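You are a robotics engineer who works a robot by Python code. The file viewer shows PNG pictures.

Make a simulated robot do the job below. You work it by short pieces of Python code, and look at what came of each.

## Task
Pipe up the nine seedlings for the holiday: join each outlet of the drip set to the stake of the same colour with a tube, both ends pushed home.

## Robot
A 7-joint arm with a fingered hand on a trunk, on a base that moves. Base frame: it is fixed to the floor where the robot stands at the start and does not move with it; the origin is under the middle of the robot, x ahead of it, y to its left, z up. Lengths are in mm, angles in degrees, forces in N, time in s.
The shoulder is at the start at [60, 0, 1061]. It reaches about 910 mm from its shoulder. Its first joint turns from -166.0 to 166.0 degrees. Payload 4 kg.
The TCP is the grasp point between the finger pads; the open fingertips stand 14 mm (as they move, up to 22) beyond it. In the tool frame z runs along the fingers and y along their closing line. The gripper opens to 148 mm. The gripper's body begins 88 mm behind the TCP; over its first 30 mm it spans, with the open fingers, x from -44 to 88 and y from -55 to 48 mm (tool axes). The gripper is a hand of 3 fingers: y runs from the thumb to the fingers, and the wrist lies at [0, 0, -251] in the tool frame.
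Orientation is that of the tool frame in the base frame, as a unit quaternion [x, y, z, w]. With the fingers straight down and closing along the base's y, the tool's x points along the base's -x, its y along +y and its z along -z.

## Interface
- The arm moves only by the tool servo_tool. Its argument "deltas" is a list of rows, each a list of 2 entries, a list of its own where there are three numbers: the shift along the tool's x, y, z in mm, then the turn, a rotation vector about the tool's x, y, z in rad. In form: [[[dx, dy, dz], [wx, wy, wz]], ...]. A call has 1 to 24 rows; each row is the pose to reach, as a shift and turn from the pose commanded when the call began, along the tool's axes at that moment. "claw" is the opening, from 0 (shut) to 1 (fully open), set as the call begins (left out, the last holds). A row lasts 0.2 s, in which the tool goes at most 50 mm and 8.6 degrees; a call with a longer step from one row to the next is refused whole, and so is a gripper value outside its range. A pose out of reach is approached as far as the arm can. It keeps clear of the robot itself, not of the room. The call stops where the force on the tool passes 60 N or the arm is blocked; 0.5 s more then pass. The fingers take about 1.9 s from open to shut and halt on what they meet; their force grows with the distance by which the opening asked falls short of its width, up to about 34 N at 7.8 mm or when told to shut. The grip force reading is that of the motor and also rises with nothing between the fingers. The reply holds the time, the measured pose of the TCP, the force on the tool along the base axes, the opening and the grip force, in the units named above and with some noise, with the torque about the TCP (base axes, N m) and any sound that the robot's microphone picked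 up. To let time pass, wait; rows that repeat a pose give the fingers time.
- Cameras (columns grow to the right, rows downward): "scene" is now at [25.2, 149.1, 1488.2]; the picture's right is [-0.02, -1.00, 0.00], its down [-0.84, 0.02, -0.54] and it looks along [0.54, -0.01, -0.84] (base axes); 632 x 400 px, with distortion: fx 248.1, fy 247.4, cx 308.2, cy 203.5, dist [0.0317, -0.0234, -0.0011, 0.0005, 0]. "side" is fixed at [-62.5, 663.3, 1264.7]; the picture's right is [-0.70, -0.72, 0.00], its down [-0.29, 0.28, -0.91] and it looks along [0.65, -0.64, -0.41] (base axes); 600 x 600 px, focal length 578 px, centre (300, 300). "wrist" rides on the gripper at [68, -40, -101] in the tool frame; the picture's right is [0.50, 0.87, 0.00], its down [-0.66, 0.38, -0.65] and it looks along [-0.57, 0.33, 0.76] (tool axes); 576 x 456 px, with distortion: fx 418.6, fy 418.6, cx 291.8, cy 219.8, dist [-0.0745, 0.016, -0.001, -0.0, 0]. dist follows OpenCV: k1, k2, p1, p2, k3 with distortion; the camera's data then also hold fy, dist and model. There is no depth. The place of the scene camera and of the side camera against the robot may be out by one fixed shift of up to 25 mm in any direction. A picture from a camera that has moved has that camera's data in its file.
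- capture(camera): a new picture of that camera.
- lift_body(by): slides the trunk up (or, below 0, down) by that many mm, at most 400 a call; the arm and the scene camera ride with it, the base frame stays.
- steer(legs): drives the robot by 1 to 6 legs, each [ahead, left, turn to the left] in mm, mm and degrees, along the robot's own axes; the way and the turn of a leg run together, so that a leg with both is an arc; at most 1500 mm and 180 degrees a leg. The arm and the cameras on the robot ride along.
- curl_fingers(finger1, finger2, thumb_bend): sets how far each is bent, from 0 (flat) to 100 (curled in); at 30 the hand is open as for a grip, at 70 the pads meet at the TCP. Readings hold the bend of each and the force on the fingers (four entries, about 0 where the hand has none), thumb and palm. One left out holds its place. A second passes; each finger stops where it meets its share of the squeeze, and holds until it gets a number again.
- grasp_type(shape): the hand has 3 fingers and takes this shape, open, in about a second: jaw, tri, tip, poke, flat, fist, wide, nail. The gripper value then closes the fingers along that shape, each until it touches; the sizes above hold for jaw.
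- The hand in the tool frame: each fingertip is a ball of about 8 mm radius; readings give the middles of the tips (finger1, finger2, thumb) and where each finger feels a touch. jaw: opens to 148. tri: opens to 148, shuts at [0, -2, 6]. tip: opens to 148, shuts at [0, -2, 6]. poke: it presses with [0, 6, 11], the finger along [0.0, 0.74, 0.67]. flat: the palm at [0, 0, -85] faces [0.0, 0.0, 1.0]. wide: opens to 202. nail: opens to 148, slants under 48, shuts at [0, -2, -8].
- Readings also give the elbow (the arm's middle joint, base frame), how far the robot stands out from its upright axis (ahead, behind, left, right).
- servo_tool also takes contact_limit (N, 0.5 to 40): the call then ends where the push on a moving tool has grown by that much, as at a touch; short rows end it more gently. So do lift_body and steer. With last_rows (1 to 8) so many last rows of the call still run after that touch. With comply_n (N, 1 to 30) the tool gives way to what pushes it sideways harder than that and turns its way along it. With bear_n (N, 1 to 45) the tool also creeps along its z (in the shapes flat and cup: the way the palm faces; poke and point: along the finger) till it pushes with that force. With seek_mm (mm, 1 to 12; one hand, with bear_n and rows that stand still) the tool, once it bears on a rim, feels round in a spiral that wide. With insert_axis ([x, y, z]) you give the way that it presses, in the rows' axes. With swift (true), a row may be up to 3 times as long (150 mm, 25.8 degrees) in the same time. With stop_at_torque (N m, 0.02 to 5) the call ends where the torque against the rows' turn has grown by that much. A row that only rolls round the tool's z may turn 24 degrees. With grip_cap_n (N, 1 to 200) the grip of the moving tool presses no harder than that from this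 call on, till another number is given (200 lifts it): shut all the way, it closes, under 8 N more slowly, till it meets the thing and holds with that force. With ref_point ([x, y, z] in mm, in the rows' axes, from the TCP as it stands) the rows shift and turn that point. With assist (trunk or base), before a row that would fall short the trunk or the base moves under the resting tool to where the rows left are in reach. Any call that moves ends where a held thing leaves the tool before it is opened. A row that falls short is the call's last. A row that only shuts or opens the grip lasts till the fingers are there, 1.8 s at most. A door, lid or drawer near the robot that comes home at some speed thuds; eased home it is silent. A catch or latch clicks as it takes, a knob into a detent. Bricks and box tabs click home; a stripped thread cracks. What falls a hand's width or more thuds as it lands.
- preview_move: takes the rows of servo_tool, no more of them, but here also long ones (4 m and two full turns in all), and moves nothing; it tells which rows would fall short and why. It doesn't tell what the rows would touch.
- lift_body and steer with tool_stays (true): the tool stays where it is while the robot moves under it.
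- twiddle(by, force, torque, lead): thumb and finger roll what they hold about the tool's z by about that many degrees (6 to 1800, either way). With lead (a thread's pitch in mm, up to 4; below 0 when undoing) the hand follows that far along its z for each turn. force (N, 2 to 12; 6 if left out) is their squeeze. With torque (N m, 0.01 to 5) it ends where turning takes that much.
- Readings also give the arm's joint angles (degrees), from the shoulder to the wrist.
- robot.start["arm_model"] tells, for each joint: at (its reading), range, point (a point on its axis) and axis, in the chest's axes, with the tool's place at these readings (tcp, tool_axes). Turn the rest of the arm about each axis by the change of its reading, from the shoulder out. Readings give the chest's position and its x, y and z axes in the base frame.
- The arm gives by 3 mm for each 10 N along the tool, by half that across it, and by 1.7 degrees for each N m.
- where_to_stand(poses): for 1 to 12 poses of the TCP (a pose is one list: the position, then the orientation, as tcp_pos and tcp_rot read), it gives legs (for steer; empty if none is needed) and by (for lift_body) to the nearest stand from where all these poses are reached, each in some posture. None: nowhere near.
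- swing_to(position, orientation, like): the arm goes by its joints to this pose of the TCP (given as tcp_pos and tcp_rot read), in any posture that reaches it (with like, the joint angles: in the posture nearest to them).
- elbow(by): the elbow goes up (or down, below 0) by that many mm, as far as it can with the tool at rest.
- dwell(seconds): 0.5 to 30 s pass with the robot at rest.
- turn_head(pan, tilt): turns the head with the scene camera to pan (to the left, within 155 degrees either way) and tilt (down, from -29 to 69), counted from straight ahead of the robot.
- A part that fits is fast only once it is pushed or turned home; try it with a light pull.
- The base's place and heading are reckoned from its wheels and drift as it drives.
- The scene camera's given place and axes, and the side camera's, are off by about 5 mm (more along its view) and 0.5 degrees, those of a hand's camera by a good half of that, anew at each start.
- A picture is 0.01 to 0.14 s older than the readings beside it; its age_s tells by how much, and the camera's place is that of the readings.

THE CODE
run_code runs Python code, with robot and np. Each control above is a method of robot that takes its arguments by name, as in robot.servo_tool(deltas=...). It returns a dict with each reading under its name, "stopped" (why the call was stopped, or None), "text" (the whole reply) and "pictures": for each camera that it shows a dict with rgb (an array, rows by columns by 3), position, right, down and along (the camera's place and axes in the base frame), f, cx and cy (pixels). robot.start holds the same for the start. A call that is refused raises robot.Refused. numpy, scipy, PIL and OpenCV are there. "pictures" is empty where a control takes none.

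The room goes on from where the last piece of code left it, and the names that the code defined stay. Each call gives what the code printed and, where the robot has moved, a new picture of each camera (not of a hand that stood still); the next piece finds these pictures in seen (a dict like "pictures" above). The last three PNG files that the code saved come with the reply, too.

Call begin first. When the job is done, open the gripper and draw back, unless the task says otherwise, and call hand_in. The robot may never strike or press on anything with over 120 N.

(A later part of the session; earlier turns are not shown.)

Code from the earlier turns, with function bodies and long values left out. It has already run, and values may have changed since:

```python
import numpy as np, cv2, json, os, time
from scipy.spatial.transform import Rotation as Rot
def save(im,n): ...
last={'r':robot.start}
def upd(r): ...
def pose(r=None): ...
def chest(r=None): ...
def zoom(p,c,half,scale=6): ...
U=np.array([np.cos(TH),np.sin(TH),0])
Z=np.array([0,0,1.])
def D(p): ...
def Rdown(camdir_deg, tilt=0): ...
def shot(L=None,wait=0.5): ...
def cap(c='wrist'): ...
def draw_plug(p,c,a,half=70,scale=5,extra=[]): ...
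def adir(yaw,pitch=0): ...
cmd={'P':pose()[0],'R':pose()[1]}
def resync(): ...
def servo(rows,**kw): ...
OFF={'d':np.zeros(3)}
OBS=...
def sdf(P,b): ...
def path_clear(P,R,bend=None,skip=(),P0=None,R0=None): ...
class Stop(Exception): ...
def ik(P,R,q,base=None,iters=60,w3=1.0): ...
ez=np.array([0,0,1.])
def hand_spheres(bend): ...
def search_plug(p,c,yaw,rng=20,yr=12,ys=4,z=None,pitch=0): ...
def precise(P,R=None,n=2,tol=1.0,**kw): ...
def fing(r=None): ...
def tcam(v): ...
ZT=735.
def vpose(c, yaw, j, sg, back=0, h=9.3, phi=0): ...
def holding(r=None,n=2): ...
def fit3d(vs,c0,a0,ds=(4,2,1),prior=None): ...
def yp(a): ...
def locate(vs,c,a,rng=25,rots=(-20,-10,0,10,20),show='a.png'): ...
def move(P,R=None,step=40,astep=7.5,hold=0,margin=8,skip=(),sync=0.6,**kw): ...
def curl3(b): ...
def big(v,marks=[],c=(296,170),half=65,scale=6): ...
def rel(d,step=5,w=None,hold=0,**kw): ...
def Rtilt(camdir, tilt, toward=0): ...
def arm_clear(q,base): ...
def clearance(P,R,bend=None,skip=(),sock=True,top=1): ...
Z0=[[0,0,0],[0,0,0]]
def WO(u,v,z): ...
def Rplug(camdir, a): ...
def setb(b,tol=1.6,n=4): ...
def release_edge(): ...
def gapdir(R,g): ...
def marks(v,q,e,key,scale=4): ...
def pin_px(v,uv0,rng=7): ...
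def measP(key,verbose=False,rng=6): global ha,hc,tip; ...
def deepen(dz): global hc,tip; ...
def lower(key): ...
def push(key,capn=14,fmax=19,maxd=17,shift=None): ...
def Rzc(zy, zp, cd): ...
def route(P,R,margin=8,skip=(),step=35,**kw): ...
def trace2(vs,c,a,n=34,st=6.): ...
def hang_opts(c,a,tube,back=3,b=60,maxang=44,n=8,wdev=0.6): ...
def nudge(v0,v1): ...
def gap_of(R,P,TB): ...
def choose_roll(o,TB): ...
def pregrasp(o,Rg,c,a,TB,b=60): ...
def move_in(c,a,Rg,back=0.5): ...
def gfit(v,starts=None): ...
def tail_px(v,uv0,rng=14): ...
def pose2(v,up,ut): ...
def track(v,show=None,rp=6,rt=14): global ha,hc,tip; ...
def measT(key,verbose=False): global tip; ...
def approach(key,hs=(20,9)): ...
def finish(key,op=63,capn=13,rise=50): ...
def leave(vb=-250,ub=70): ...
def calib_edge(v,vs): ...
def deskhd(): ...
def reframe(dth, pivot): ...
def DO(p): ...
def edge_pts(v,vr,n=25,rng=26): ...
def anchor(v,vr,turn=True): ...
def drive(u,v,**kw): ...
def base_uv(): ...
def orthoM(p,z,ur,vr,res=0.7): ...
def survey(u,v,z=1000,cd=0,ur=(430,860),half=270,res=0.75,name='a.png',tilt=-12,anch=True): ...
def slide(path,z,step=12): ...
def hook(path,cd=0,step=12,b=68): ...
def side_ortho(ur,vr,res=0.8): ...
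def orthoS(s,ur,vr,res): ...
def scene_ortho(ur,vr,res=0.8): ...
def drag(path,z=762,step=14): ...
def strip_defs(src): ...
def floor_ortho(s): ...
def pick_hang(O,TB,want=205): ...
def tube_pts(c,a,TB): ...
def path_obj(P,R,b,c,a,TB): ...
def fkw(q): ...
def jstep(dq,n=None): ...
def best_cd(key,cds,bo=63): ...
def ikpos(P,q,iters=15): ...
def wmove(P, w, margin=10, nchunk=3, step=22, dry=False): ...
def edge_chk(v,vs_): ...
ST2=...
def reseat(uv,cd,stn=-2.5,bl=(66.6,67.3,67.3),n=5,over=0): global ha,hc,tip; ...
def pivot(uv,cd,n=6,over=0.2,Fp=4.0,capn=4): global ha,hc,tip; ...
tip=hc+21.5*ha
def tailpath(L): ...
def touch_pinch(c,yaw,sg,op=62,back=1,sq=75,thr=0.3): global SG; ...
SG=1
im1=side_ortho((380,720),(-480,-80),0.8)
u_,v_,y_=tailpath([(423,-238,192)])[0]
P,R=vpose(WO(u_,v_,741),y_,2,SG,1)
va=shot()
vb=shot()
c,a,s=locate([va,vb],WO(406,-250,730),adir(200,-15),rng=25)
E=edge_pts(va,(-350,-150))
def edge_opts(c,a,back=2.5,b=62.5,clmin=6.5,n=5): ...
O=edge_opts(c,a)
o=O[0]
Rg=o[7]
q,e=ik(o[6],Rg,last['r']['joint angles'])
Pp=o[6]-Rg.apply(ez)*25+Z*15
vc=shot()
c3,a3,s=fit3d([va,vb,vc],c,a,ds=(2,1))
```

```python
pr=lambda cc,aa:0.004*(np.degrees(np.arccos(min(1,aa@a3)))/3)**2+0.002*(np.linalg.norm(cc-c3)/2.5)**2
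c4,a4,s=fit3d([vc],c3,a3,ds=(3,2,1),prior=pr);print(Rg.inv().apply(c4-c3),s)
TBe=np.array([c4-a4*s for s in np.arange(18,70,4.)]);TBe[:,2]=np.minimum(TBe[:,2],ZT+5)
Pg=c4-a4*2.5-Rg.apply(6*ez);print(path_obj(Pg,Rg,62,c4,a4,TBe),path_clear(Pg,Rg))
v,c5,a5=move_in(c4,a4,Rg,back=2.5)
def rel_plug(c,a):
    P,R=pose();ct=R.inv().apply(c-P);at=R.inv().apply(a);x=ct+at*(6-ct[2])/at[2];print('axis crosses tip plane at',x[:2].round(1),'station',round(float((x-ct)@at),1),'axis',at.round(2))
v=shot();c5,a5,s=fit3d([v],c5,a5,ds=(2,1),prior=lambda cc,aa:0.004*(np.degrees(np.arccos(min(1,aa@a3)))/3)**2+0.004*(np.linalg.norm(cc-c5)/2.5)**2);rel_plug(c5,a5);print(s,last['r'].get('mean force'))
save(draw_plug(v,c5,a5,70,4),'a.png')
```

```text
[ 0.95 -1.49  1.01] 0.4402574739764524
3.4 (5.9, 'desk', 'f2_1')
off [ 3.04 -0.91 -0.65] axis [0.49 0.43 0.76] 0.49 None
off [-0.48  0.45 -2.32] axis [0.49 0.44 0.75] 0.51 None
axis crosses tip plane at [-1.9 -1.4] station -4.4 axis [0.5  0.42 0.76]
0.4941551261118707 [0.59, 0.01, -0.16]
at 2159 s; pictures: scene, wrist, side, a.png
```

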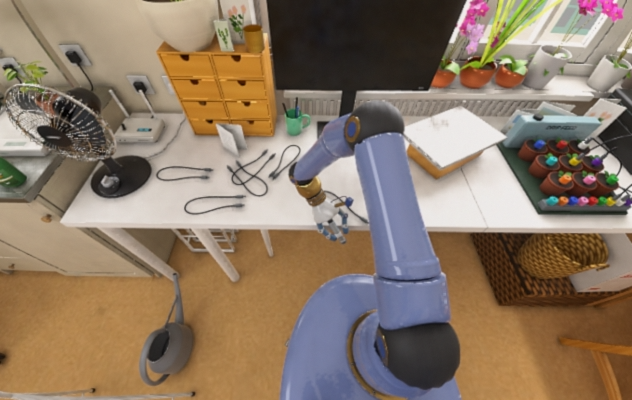

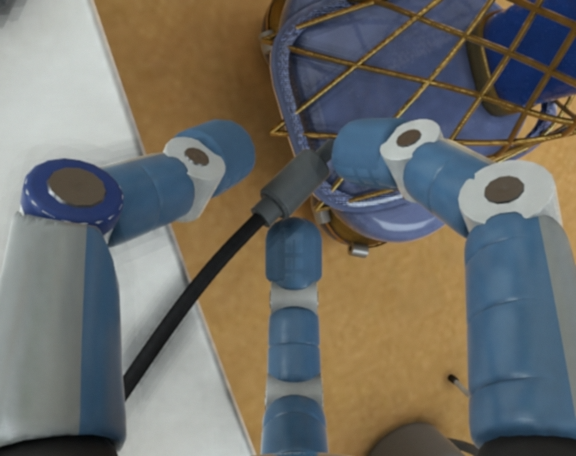

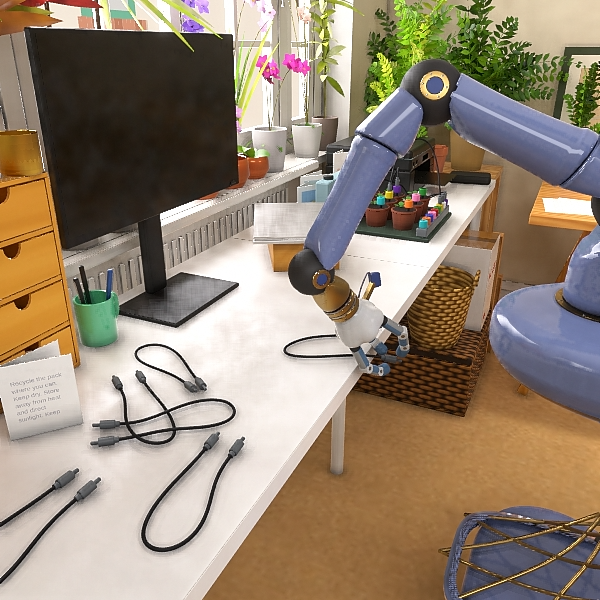

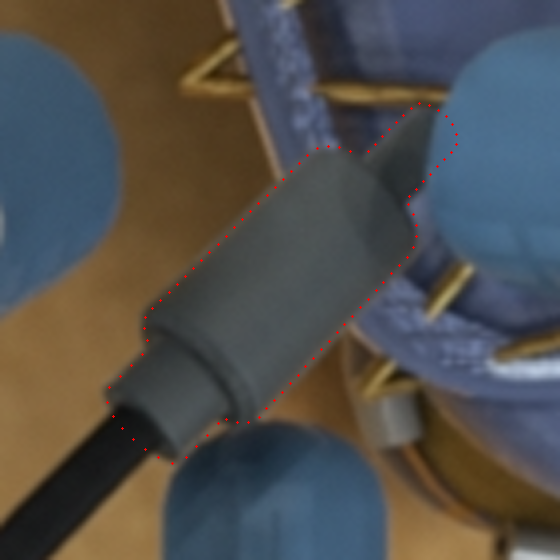

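```python
r=rel(cmd['R'].apply([-1.0,-0.4,2.2]),step=1,contact_limit=2,hold=2);print(r['stopped'])
def cf(f1=None,f23=None):
    kw={}
    if f1 is not None: kw['finger1']=f1
    if f23 is not None: kw['finger2']=f23;kw['thumb_bend']=f23
    return upd(robot.curl_fingers(**kw))
ims=[big(cap(),half=65,scale=3)]
cf(63.5,65);cf(None,66.5);fing();ims.append(big(cap(),half=65,scale=3))
cf(None,67.5);fing();ims.append(big(cap(),half=65,scale=3))
save(np.hstack(ims),'a.png')
```

```text
None
  bend [63.0, 66.0, 66.0] tips [[17.6, 10.7, 6.0], [-13.6, 7.5, 5.7], [-1.2, -14.9, 5.6]] touch None ff [0.1, 0.1, 0.1, 0.1, 0.1, 0.0] F [0.4, -0.3, -0.3] gf 0.2
  bend [63.0, 66.0, 67.0] tips [[17.6, 10.7, 6.0], [-13.0, 7.2, 7.4], [0.4, -13.0, 5.8]] touch [None, [-8.0, 3.2, 4.6], [-2.2, -6.5, 4.0]] ff [0.1, 2.1, 0.0, 0.0, 2.1, 0.0] F [0.4, 0.8, -0.4] gf 1.5
at 2165 s; pictures: scene, wrist, side, a.png
```

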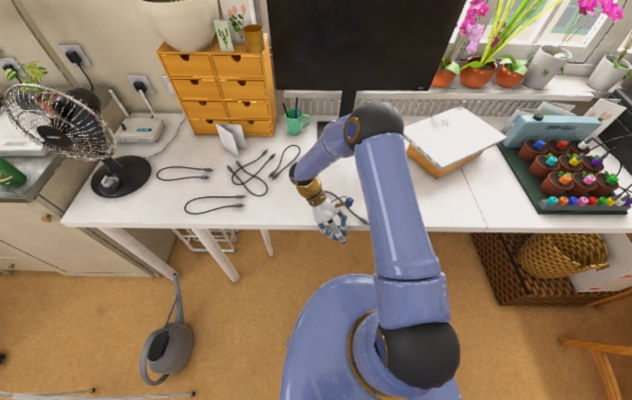

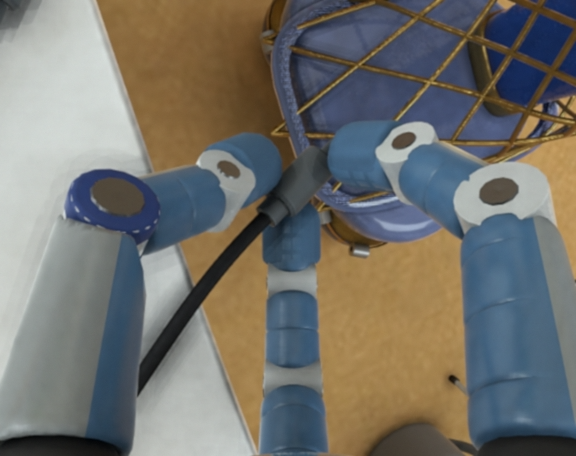

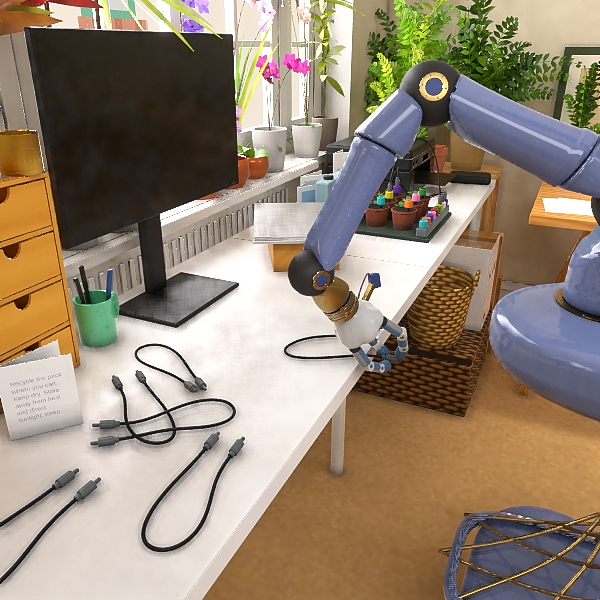

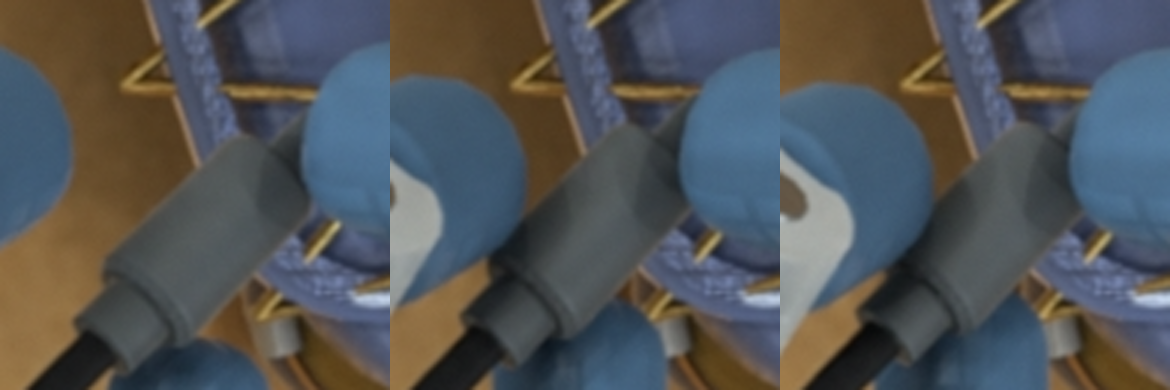

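```python
ims=[]
for b1,b2 in ((65,68),(66,68.3),(66.7,68.5),(67.3,68.8)):
    cf(b1,b2);fing();ims.append(big(cap(),half=65,scale=3))
v=shot();hc,ha,s=gfit(v,ST2);ims.append(draw_plug(tcam(v),hc,ha,65,3));ims.append(ims[-1]*0)
save(np.vstack([np.hstack(ims[:3]),np.hstack(ims[3:])]),'a.png')
```

```text
bend [65.0, 66.0, 68.0] tips [[16.0, 7.1, 5.8], [-12.6, 7.6, 7.7], [-0.7, -12.0, 6.1]] touch [None, [-7.3, 4.3, 5.4], [-2.2, -5.2, 5.4]] ff [0.3, 2.7, 0.1, 0.1, 2.8, 0.0] F [-0.6, 0.7, -0.1] gf 2.5
  bend [65.0, 66.0, 68.0] tips [[13.7, 8.6, 7.4], [-12.6, 7.6, 7.7], [-0.7, -12.0, 6.1]] touch [[8.4, 6.1, 10.7], [-8.8, 3.8, 6.4], [-1.8, -6.0, 4.7]] ff [1.2, 3.3, 0.1, 0.1, 2.8, 0.0] F [-0.3, 0.7, 0.4] gf 3.7
  bend [66.0, 63.0, 68.0] tips [[13.5, 8.2, 5.9], [-16.7, 9.4, 8.1], [-0.7, -12.0, 6.1]] touch None ff [0.1, 0.1, 0.1, 0.1, 0.1, 0.0] F [-1.2, -0.2, -1.2] gf 0.6
  bend [67.0, 65.0, 68.0] tips [[12.2, 6.7, 6.6], [-14.8, 7.6, 6.8], [-0.7, -12.0, 6.1]] touch [[8.5, 5.6, 12.7], [-9.4, 3.4, 6.2], [-3.1, -5.9, 4.8]] ff [2.0, 2.4, 0.1, 0.0, 1.2, 0.1] F [-0.4, 0.3, 0.4] gf 3.1
hc [ 0.88  2.77 12.03] ha [0.54 0.29 0.79] tilt 38 s 0.33 stations [  2.9 -11.2  -9.9] d [12.8 13.1 13.5]
at 2175 s; pictures: scene, wrist, side, a.png
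```

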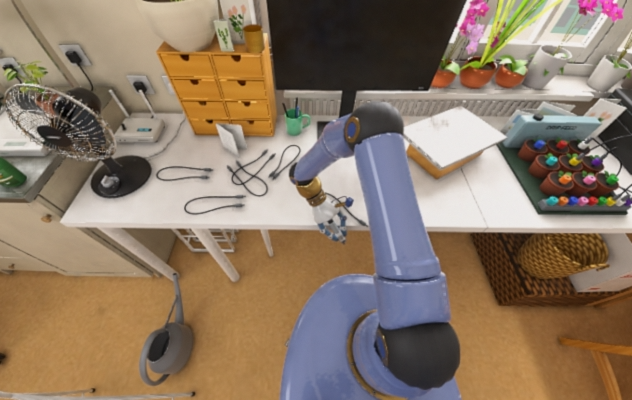

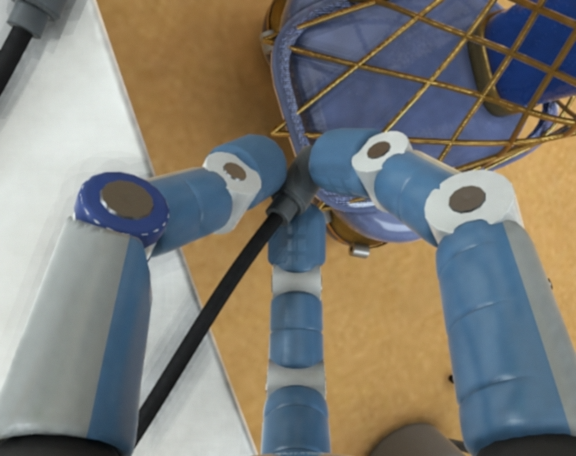

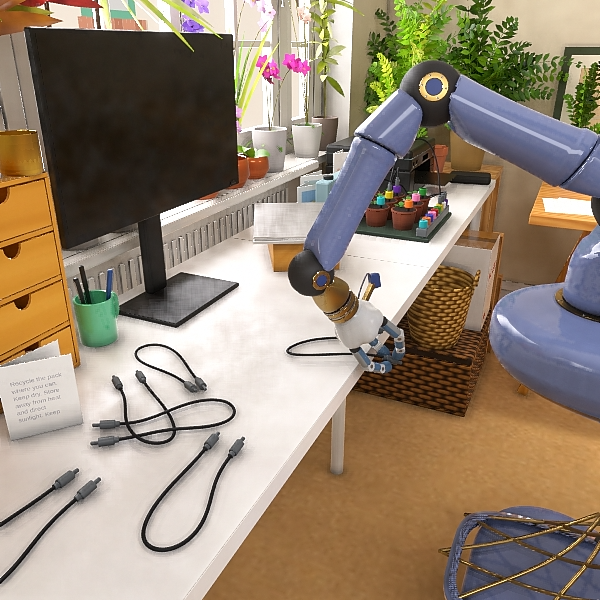

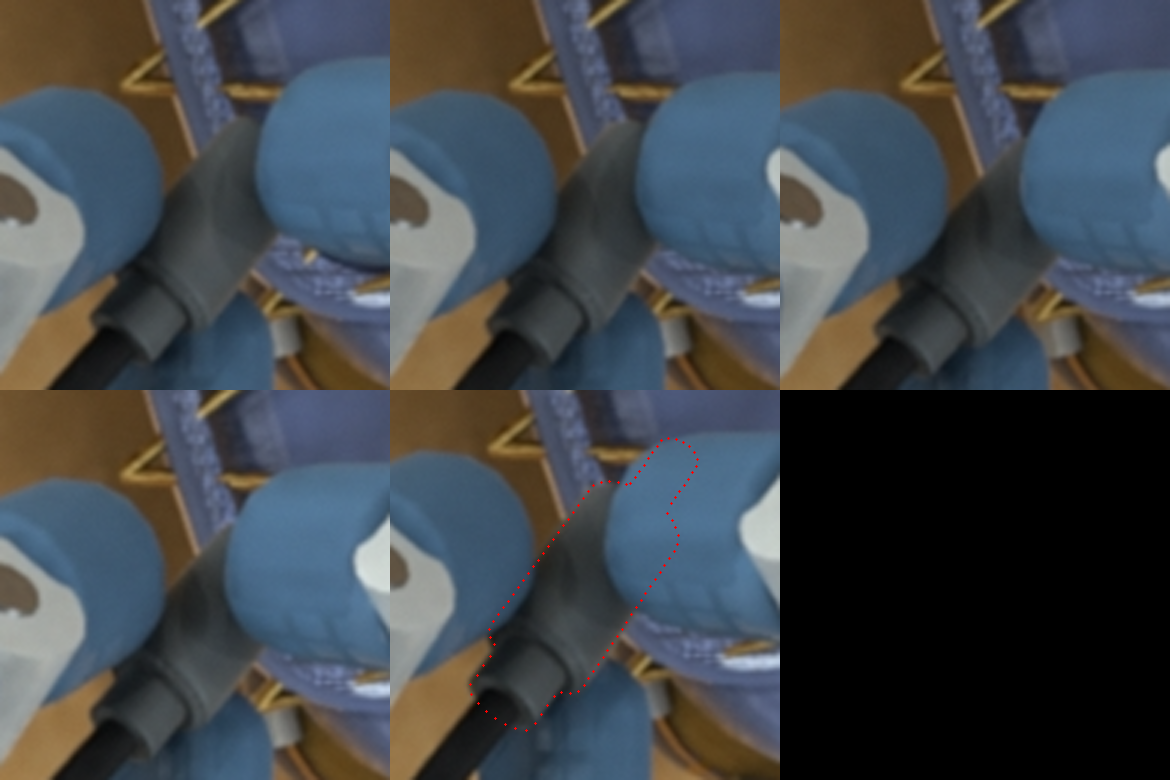

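```python
servo([Z0]*2,claw=0,grip_cap_n=6);fing();ims=[big(cap(),half=65,scale=3)]
servo([Z0]*2,claw=0,grip_cap_n=6);fing()
rel(Z*40+U*10,step=8);move(WO(480,-240,790),Rtilt(75,25,200),step=15,astep=4,skip=['desk']);fing()
v=shot();hc,ha,s=gfit(v,[(hc,ha)]+ST2);ims+=[big(v,half=65,scale=3),draw_plug(tcam(v),hc,ha,65,3)];save(np.hstack(ims),'a.png');print(last['r']['joint angles'])
```

```text
bend [68.0, 66.0, 68.0] tips [[11.5, 4.4, 6.4], [-12.3, 8.7, 7.6], [-0.5, -9.8, 6.4]] touch [[6.6, 4.2, 9.2], [-7.8, 4.9, 5.9], [-2.1, -5.3, 5.1]] ff [2.9, 4.9, 0.0, 0.1, 4.3, 0.1] F [-0.2, -0.1, -1.0] gf 3.9
  bend [68.0, 66.0, 68.0] tips [[10.2, 6.5, 5.4], [-12.9, 7.9, 7.0], [-0.5, -9.8, 6.4]] touch [[5.0, 5.2, 8.9], [-8.0, 5.2, 5.7], [-2.2, -4.6, 5.1]] ff [2.9, 5.1, 0.1, 0.1, 4.5, 0.1] F [-0.3, -1.0, 0.1] gf 3.9
  bend [68.0, 66.0, 68.0] tips [[11.0, 5.9, 6.1], [-11.8, 8.3, 6.2], [-0.5, -9.8, 6.4]] touch [[5.6, 5.2, 7.4], [-6.8, 5.0, 6.1], [-1.9, -6.0, 4.6]] ff [2.7, 5.9, 0.1, 0.1, 4.8, 0.1] F [0.2, -0.2, 0.2] gf 3.8
hc [ 0.3   2.14 10.98] ha [0.43 0.23 0.87] tilt 29 s 0.41 stations [ 1.2 -8.  -7.1] d [12.3 12.  10.7]
[8.9, 53.2, 28.9, 91.3, -26.9, 68.8, -103.9]
at 2183 s; pictures: scene, wrist, side, a.png
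```

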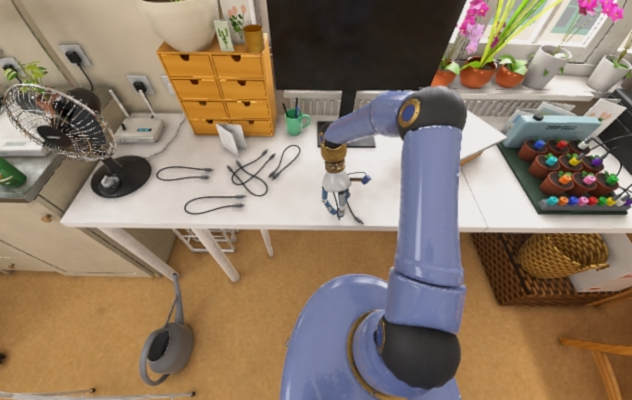

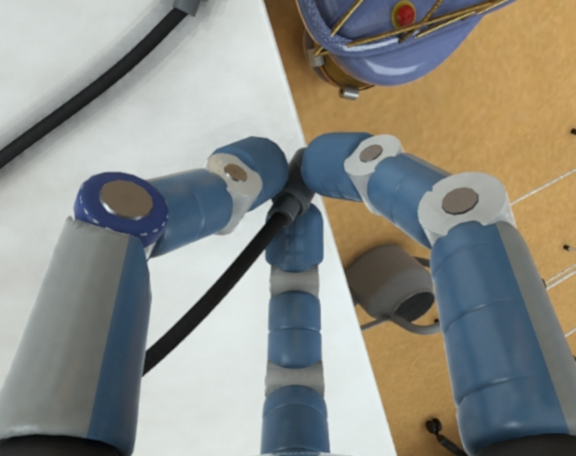

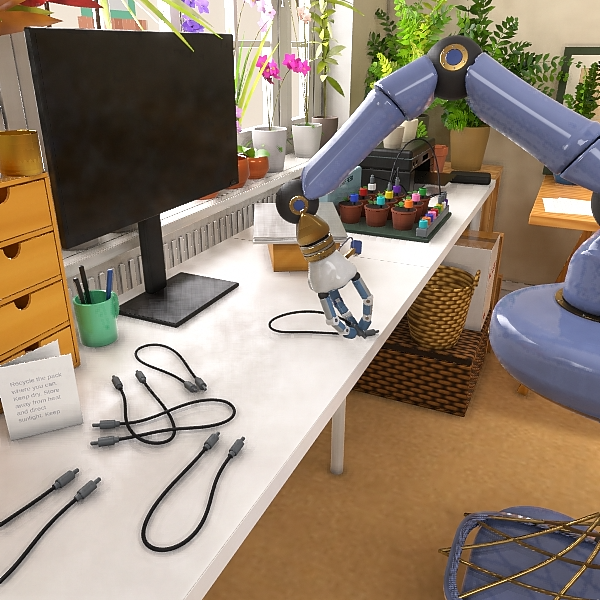

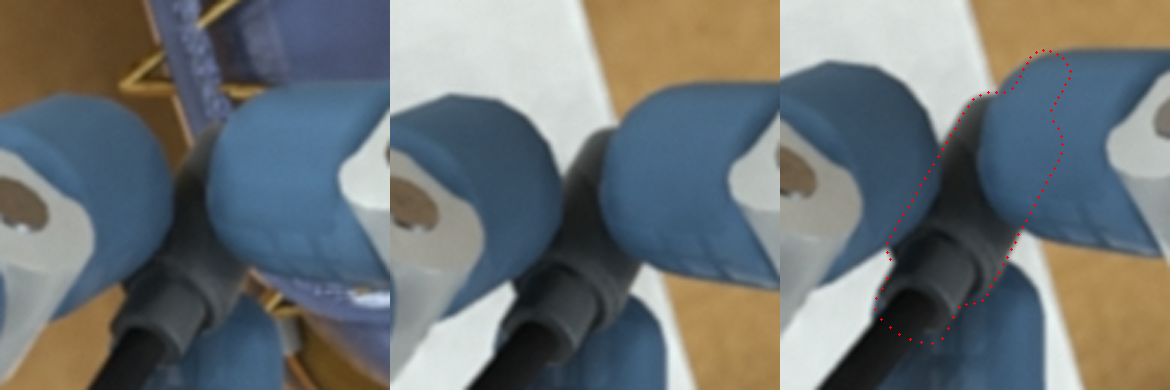

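```python
def pivot(uv,cd,n=6,over=0.15,Fp=3.5,b1=67.3):
    global hc,ha,tip
    tip=hc+21.5*ha;T=np.array(last['r']['fingertips']);s0=float(((T-hc)@ha).mean());G=hc+s0*ha
    Rr=Rplug(cd,ha);X=WO(uv[0],uv[1],ZT);P=X-Rr.apply(tip);print('clear',clearance(P,Rr,top=2))
    route(P+Z*25,Rr,step=15,skip=['desk']);precise(P+Z*6,Rr,step=6,skip=['desk'])
    r=move(P-Z*6,Rr,step=1,contact_limit=2,skip=['desk']);print('touch',D(pose()[0]-P),bool(r['stopped']));fing()
    if b1: cf(b1,72);fing()
    r=rel(-Z*0.8,hold=2);F=r['mean force'][2];ims=[big(cap(),half=65,scale=3)]
    w=(Rdown(cd)*Rr.inv()).as_rotvec()*(1+over)/n
    for k in range(n):
        t=cmd['R'].apply(G);dz=float(np.clip(0.3*(Fp-F),-1,0.8))
        r=rel(-Z*dz-(Rot.from_rotvec(w).apply(t)-t),w=w,hold=2);F=r['mean force'][2];T=np.array(r['fingertips']);print(k,D(r['mean force']).round(1),r['finger forces'],r['bend'],round(np.linalg.norm(T[1]-T[2]),1),r['stopped'] or '')
        if k in(n//2-1,n-1): ims.append(big(cap(),half=65,scale=3))
        if not holding() or np.linalg.norm(T[1]-T[2])<18.5: break
    rel(Z*25,step=6);upd(robot.dwell(seconds=2));fing();v=shot();hc,ha,s=gfit(v,ST2);tip=hc+21.5*ha;ims.append(draw_plug(tcam(v),hc,ha,65,3));save(np.hstack(ims),'a.png');return v
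v=pivot((600,-230),75);print(last['r']['joint angles'])
```

```text
clear [(12.5, 'desk', 'f0_2'), (220.0, 'monbase', 'f2_2')]
touch [ 0.99 -0.83  1.4 ] True
  bend [68.0, 66.0, 69.0] tips [[9.8, 5.3, 5.9], [-12.9, 6.4, 7.6], [-0.5, -9.8, 6.4]] touch [[4.9, 3.9, 7.4], [-7.8, 4.0, 6.4], [-2.4, -5.2, 5.0]] ff [3.7, 5.5, 0.0, 0.1, 4.7, 0.1] F [-0.3, -0.8, 0.8] gf 4.1
  bend [67.0, 64.0, 70.0] tips [[12.9, 7.0, 5.1], [-14.0, 10.2, 7.9], [-0.3, -6.7, 6.2]] touch [[6.1, 6.5, 7.4], [-7.7, 7.5, 6.4], [-0.7, -0.1, 6.1]] ff [0.8, 1.7, 0.0, 0.1, 2.5, 0.0] F [0.2, -0.7, 1.4] gf 2.6
0 [-0.1  0.4 -0.2] [1.4, 0.9, 0.1, 0.1, 0.9, 0.1] [68.0, 64.0, 69.0] 22.0 
  bend [68.0, 64.0, 70.0] tips [[11.5, 5.3, 5.5], [-15.4, 9.1, 8.2], [0.0, -6.1, 4.4]] touch [[3.9, 4.8, 6.1], [-8.7, 8.3, 7.8], [0.3, 1.2, 4.3]] ff [1.4, 1.2, 0.1, 0.0, 0.8, 0.0] F [0.0, 0.2, -0.2] gf 1.6
hc [-1.8   7.35  5.85] ha [-0.18  0.31  0.93] tilt 21 s 0.43 stations [-3.3  5.1 -5.9] d [13.  12.9 12.3]
[7.9, 40.8, 16.7, 111.8, -45.4, 7.6, -88.1]
at 2198 s; pictures: scene, wrist, side, a.png
```

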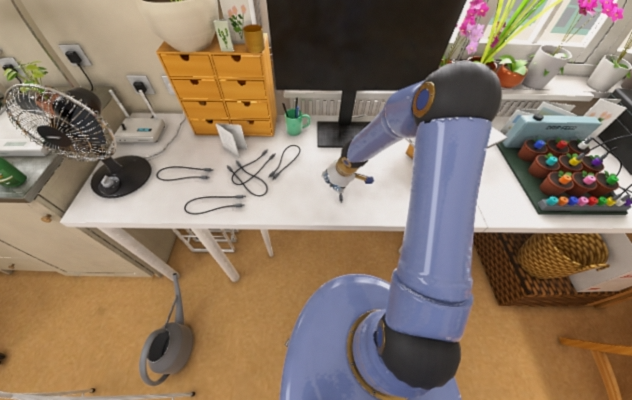

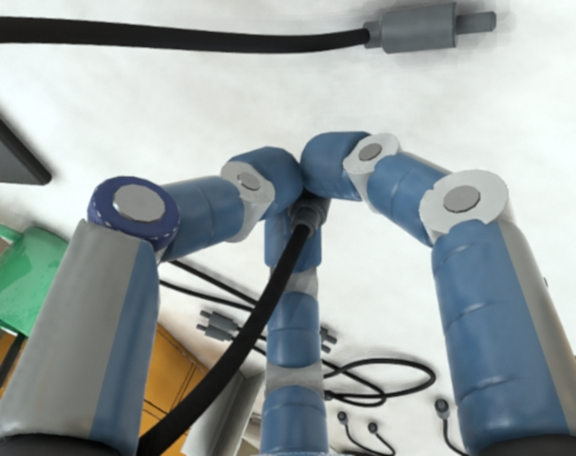

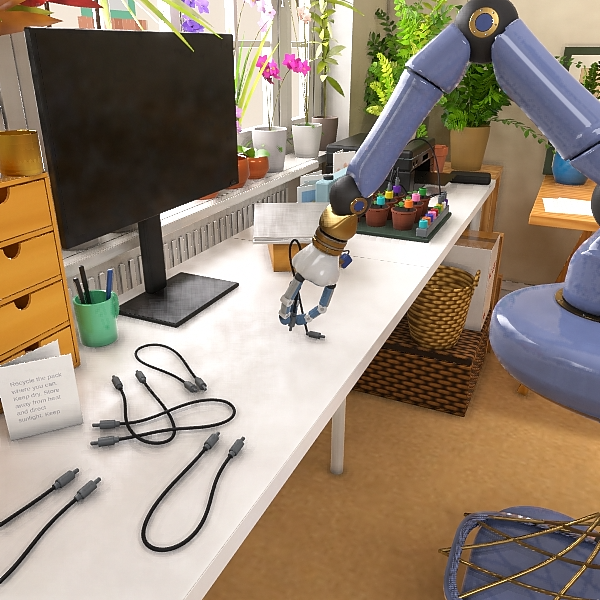

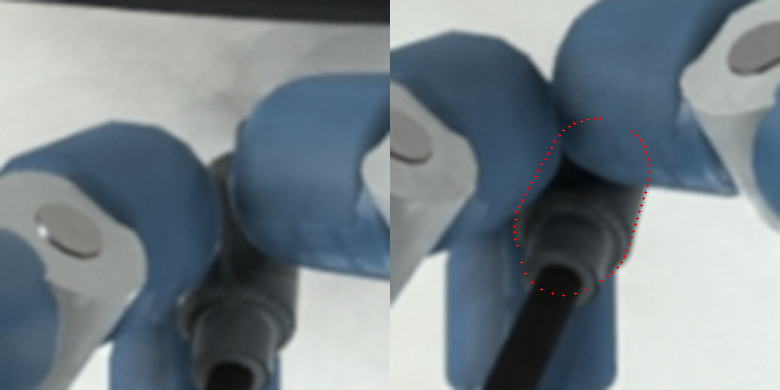

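```python
servo([Z0]*2,claw=0,grip_cap_n=6);fing()
move(WO(600,-170,772),Rtilt(75,20,180),step=12,astep=5,skip=['desk']);fing()
move(cmd['P']-Z*12,step=3,skip=['desk'],contact_limit=1.5);curl3(63);curl3(56);rel(Z*70,step=12)
move(WO(520,-220,880),Rdown(0));upd(robot.elbow(by=150));resync();setb([40]*3)
v=survey(490,-220,z=930,ur=(430,820),half=200,res=0.6);print(last['r']['joint angles'])
```

```text
bend [68.0, 66.0, 69.0] tips [[11.2, 4.0, 6.4], [-13.4, 6.1, 7.0], [-0.4, -6.3, 5.1]] touch [[6.2, 5.5, 5.6], [-7.4, 7.2, 6.4], [-0.1, 0.9, 3.0]] ff [4.2, 4.5, 0.0, 0.0, 1.4, 0.0] F [0.3, -0.1, -0.2] gf 4.0
  bend [68.0, 67.0, 70.0] tips [[11.3, 3.7, 5.0], [-12.0, 4.9, 5.9], [0.0, -5.5, 3.8]] touch [[5.6, 5.1, 5.7], [-7.1, 6.0, 4.9], [-0.1, 0.6, 3.0]] ff [5.6, 5.4, 0.0, 0.1, 2.4, 0.0] F [-0.2, 0.3, -0.6] gf 3.9
edge du 2.2 dth -0.0 inl 14 14
[8.3, 29.9, 24.8, 97.1, -10.0, 67.4, -39.9]
at 2214 s; pictures: scene, wrist, side, a.png
```

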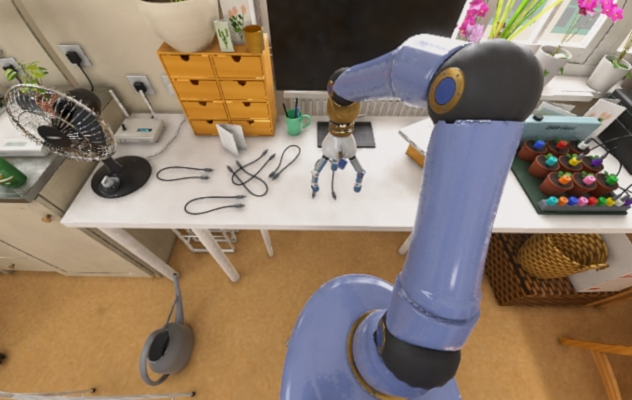

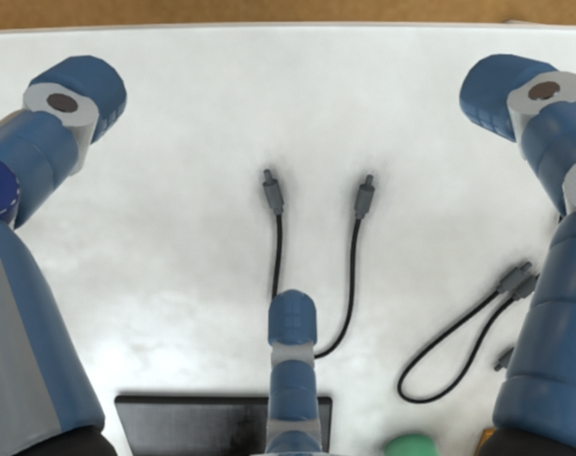

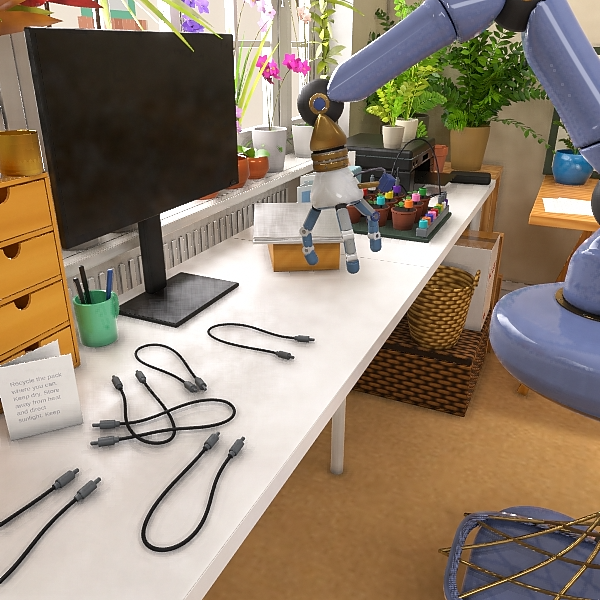

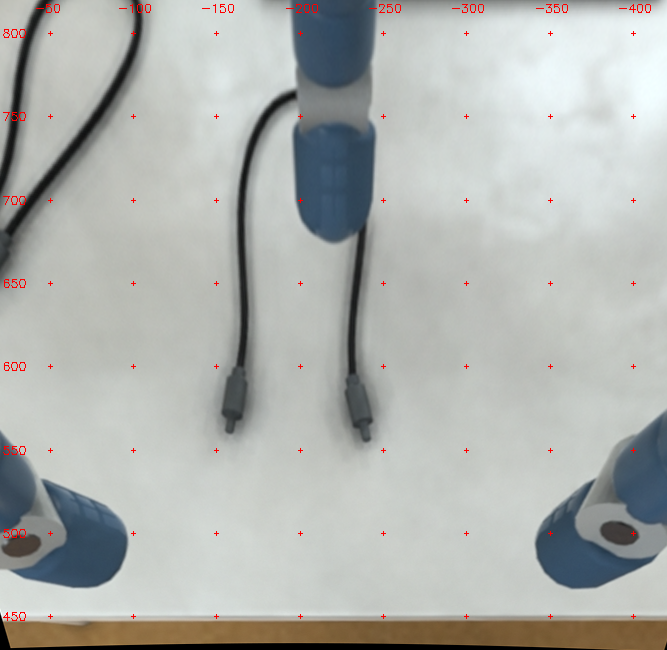

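```python
import inspect
print(DO(pose()[0]),base_uv(),last['r']['joint angles'])
p=survey(490,-200,z=1000,ur=(420,860),half=270,res=0.7)
save(scene_ortho((420,900),(-500,380),res=1.0),'b.png')
```

```text
[ 487.92 -219.14  930.8 ] [  10.54 -302.97] [8.3, 29.9, 24.8, 97.1, -10.0, 67.4, -39.9]
edge du -2.2 dth 0.22 inl 17 20
at 2215 s; pictures: scene, wrist, side, a.png, b.png
```

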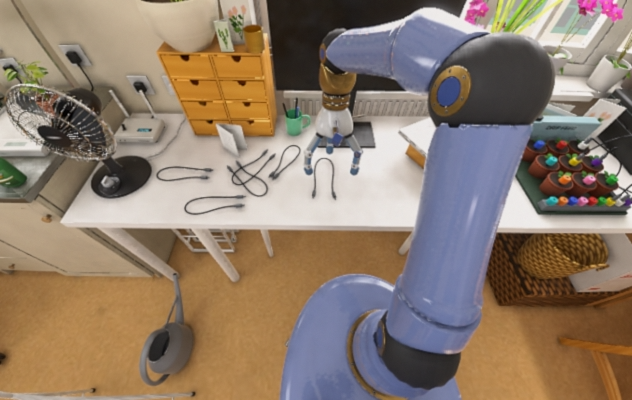

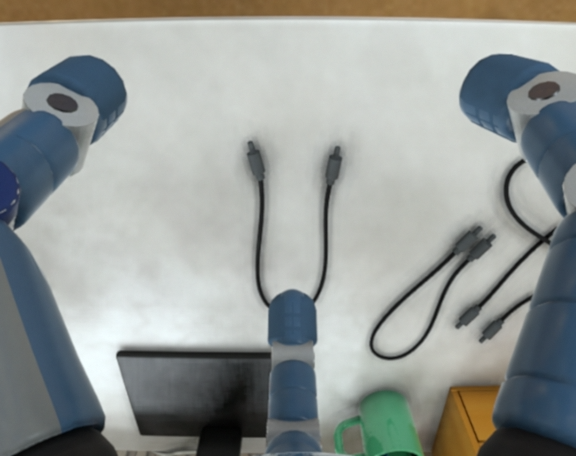

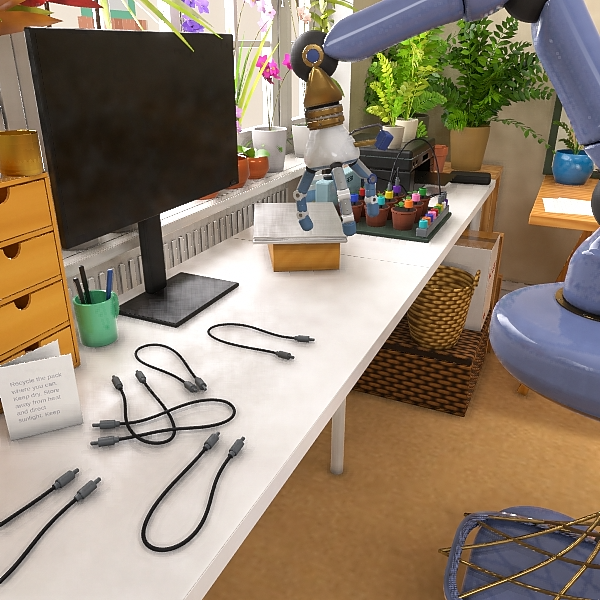

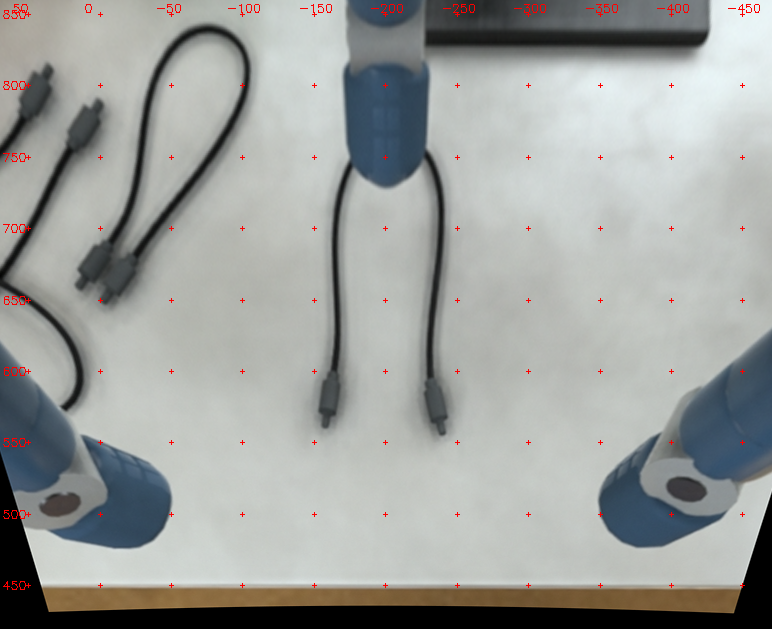

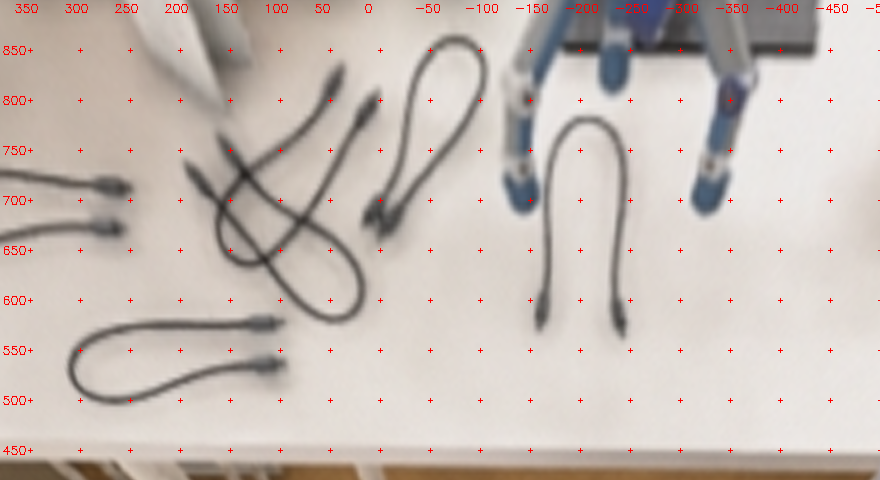

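```python
f=search_plug(p,WO(580,-160,741),173,rng=14,yr=12);print(DO(f[0]),f[1:])
cB,yB=f[0],f[1]
def kink(c,yaw,side,ang=75,r=30,off=21,cd=0):
    t=DO(c)[:2]-17.5*np.array([np.cos(np.radians(yaw)),np.sin(np.radians(yaw))]);path=[]
    for k,ph in enumerate(np.radians(yaw+side*np.linspace(0,ang,5))):
        d=np.array([np.cos(ph),np.sin(ph)]);n=np.array([-d[1],d[0]])
        if k==0: path.append(t+r*d-side*(off+11)*n)
        else: path.append(t+r*d-side*off*n)
    print(np.round(path));hook(path,cd=cd,step=8)
kink(cB,yB,-1)
setb([40]*3);p=survey(490,-180,z=930,ur=(420,800),half=190,res=0.5)
```

```text
[ 581.   -160.79  741.  ] (np.float64(170.9710994060428), np.float64(0.0), np.float64(0.7278234958648682))
[[ 564. -190.]
 [ 562. -168.]
 [ 562. -156.]
 [ 567. -145.]
 [ 574. -136.]]
touch z 750.0
edge du 1.7 dth -0.17 inl 13 14
at 2238 s; pictures: scene, wrist, side, a.png
```

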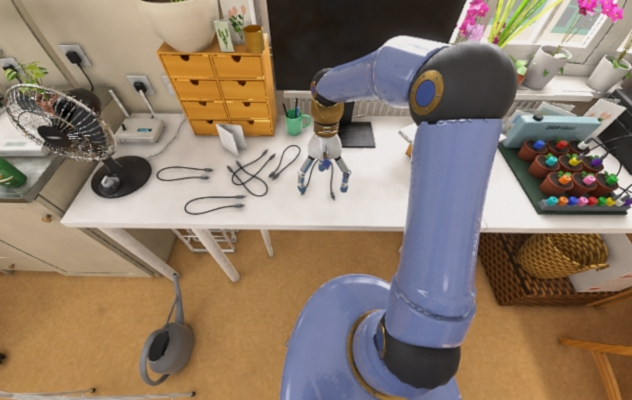

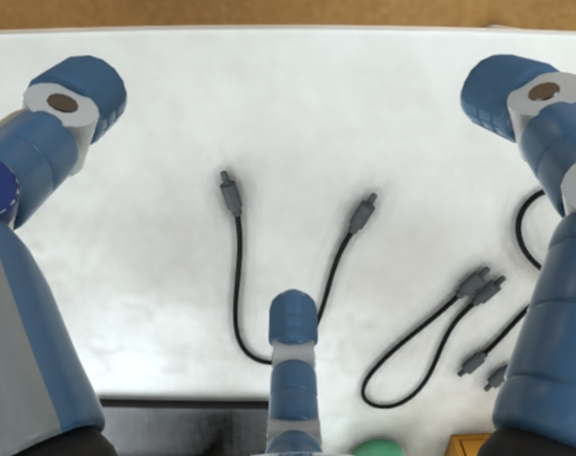

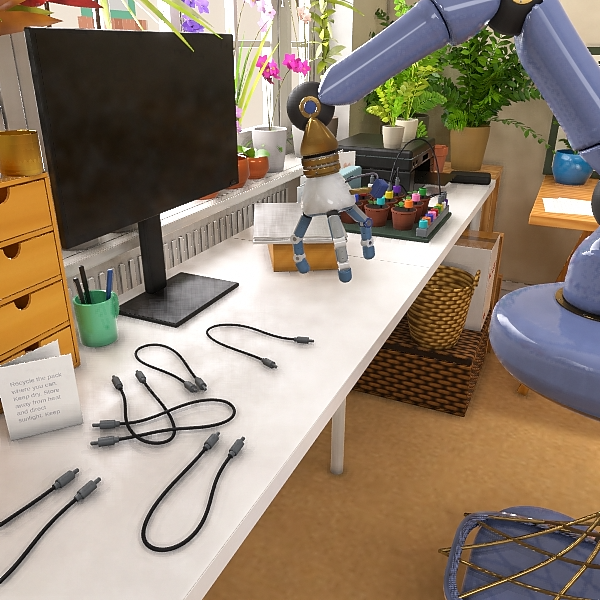

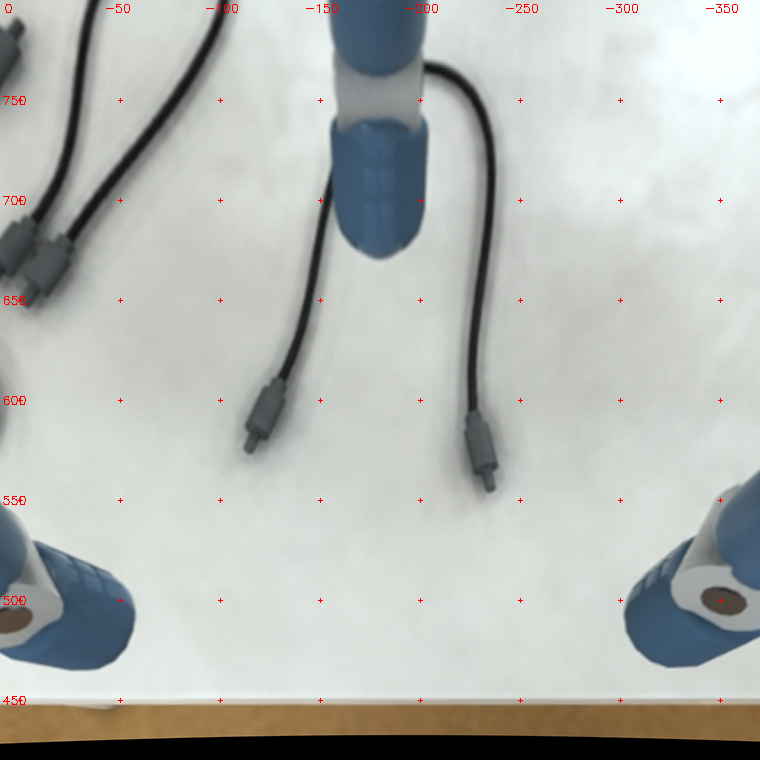

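```python
f=search_plug(p,WO(594,-122,741),153,rng=14,yr=12);print(DO(f[0]),f[1:])
cB,yB=f[0],f[1]
def kink(c,yaw,side,ang=70,r=36,off=19,lead=0):
    t=DO(c)[:2]-17.5*np.array([np.cos(np.radians(yaw)),np.sin(np.radians(yaw))]);path=[]
    for k,ph in enumerate(yaw+side*np.linspace(0,ang,5)):
        d=np.array([np.cos(np.radians(ph)),np.sin(np.radians(ph))]);n=np.array([-d[1],d[0]])
        path.append((t+r*d-side*(off+(9 if k==0 else 0))*n,ph+side*90+lead))
    setb([68]*3);(p0,cd)=path[0];R=Rdown(cd);print(last['r']['fingertips'])
    move(WO(p0[0],p0[1],800),R);precise(WO(p0[0],p0[1],762),R,skip=['desk'])
    move(WO(p0[0],p0[1],744),R,step=1.5,contact_limit=2,skip=['desk']);z=pose()[0][2];print('touch z',z)
    if z>753: move(cmd['P']+Z*40,skip=['desk'],margin=None);raise Stop('early touch')
    z=cmd['P'][2]+0.4;ims=[]
    for p1,cd in path[1:]:
        rel(WO(p1[0],p1[1],z)-cmd['P'],w=(Rdown(cd)*cmd['R'].inv()).as_rotvec(),step=8);ims.append(zoom(cap(),(292,200),120,1.2))
    save(np.hstack(ims),'b.png');rel(Z*60,step=15)
kink(cB,yB,-1)
setb([40]*3);p=survey(490,-180,z=930,ur=(420,800),half=190,res=0.5)
```

```text
[ 592.08 -123.3   741.  ] (np.float64(154.66548009333462), np.float64(0.0), np.float64(0.7423585057258606))
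[[10.1, 6.3, 6.5], [-11.6, 6.6, 5.8], [0.0, -12.1, 6.3]]
touch z 750.7
edge du -0.7 dth 0.01 inl 14 14
at 2264 s; pictures: scene, wrist, side, b.png, a.png
```

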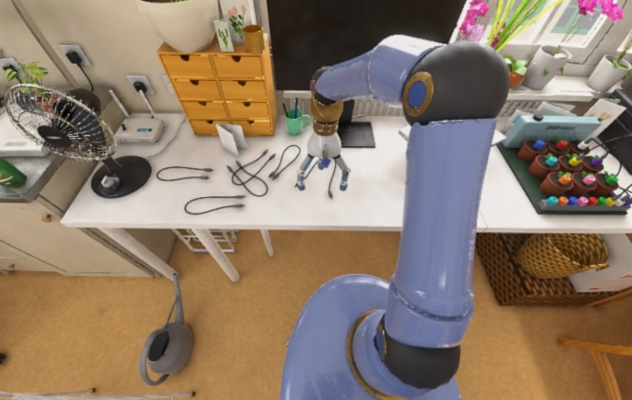

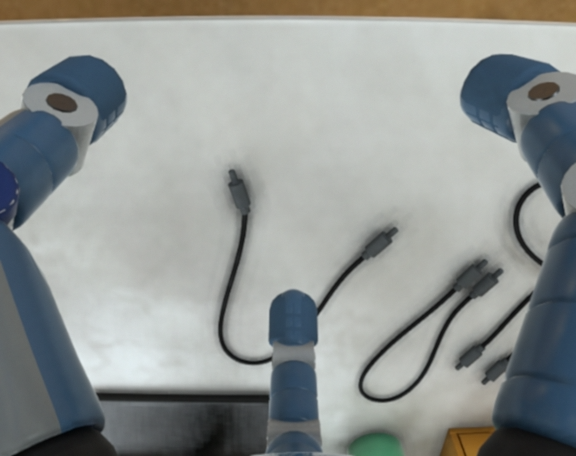

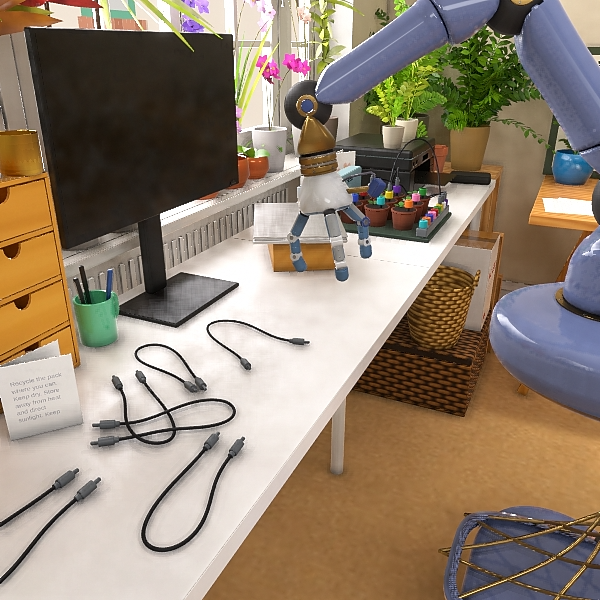

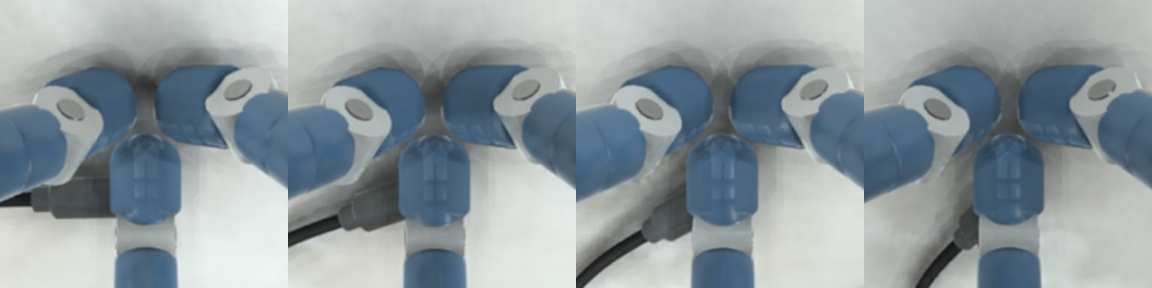

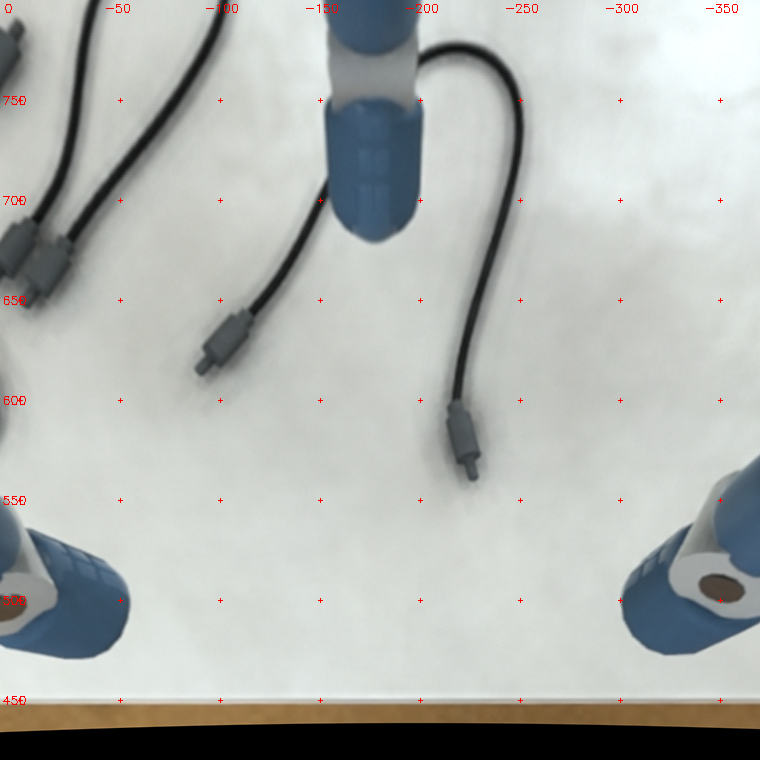

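```python
hook([(634,-250),(634,-232),(636,-190)],cd=90,step=10)
setb([40]*3);p=survey(490,-180,z=930,ur=(420,800),half=190,res=0.5)
```

```text
setb off [68, 68, 68] [68.0, 66.0, 68.0]
touch z 750.9
edge du 0.1 dth 0.03 inl 14 14
at 2290 s; pictures: scene, wrist, side, a.png
```

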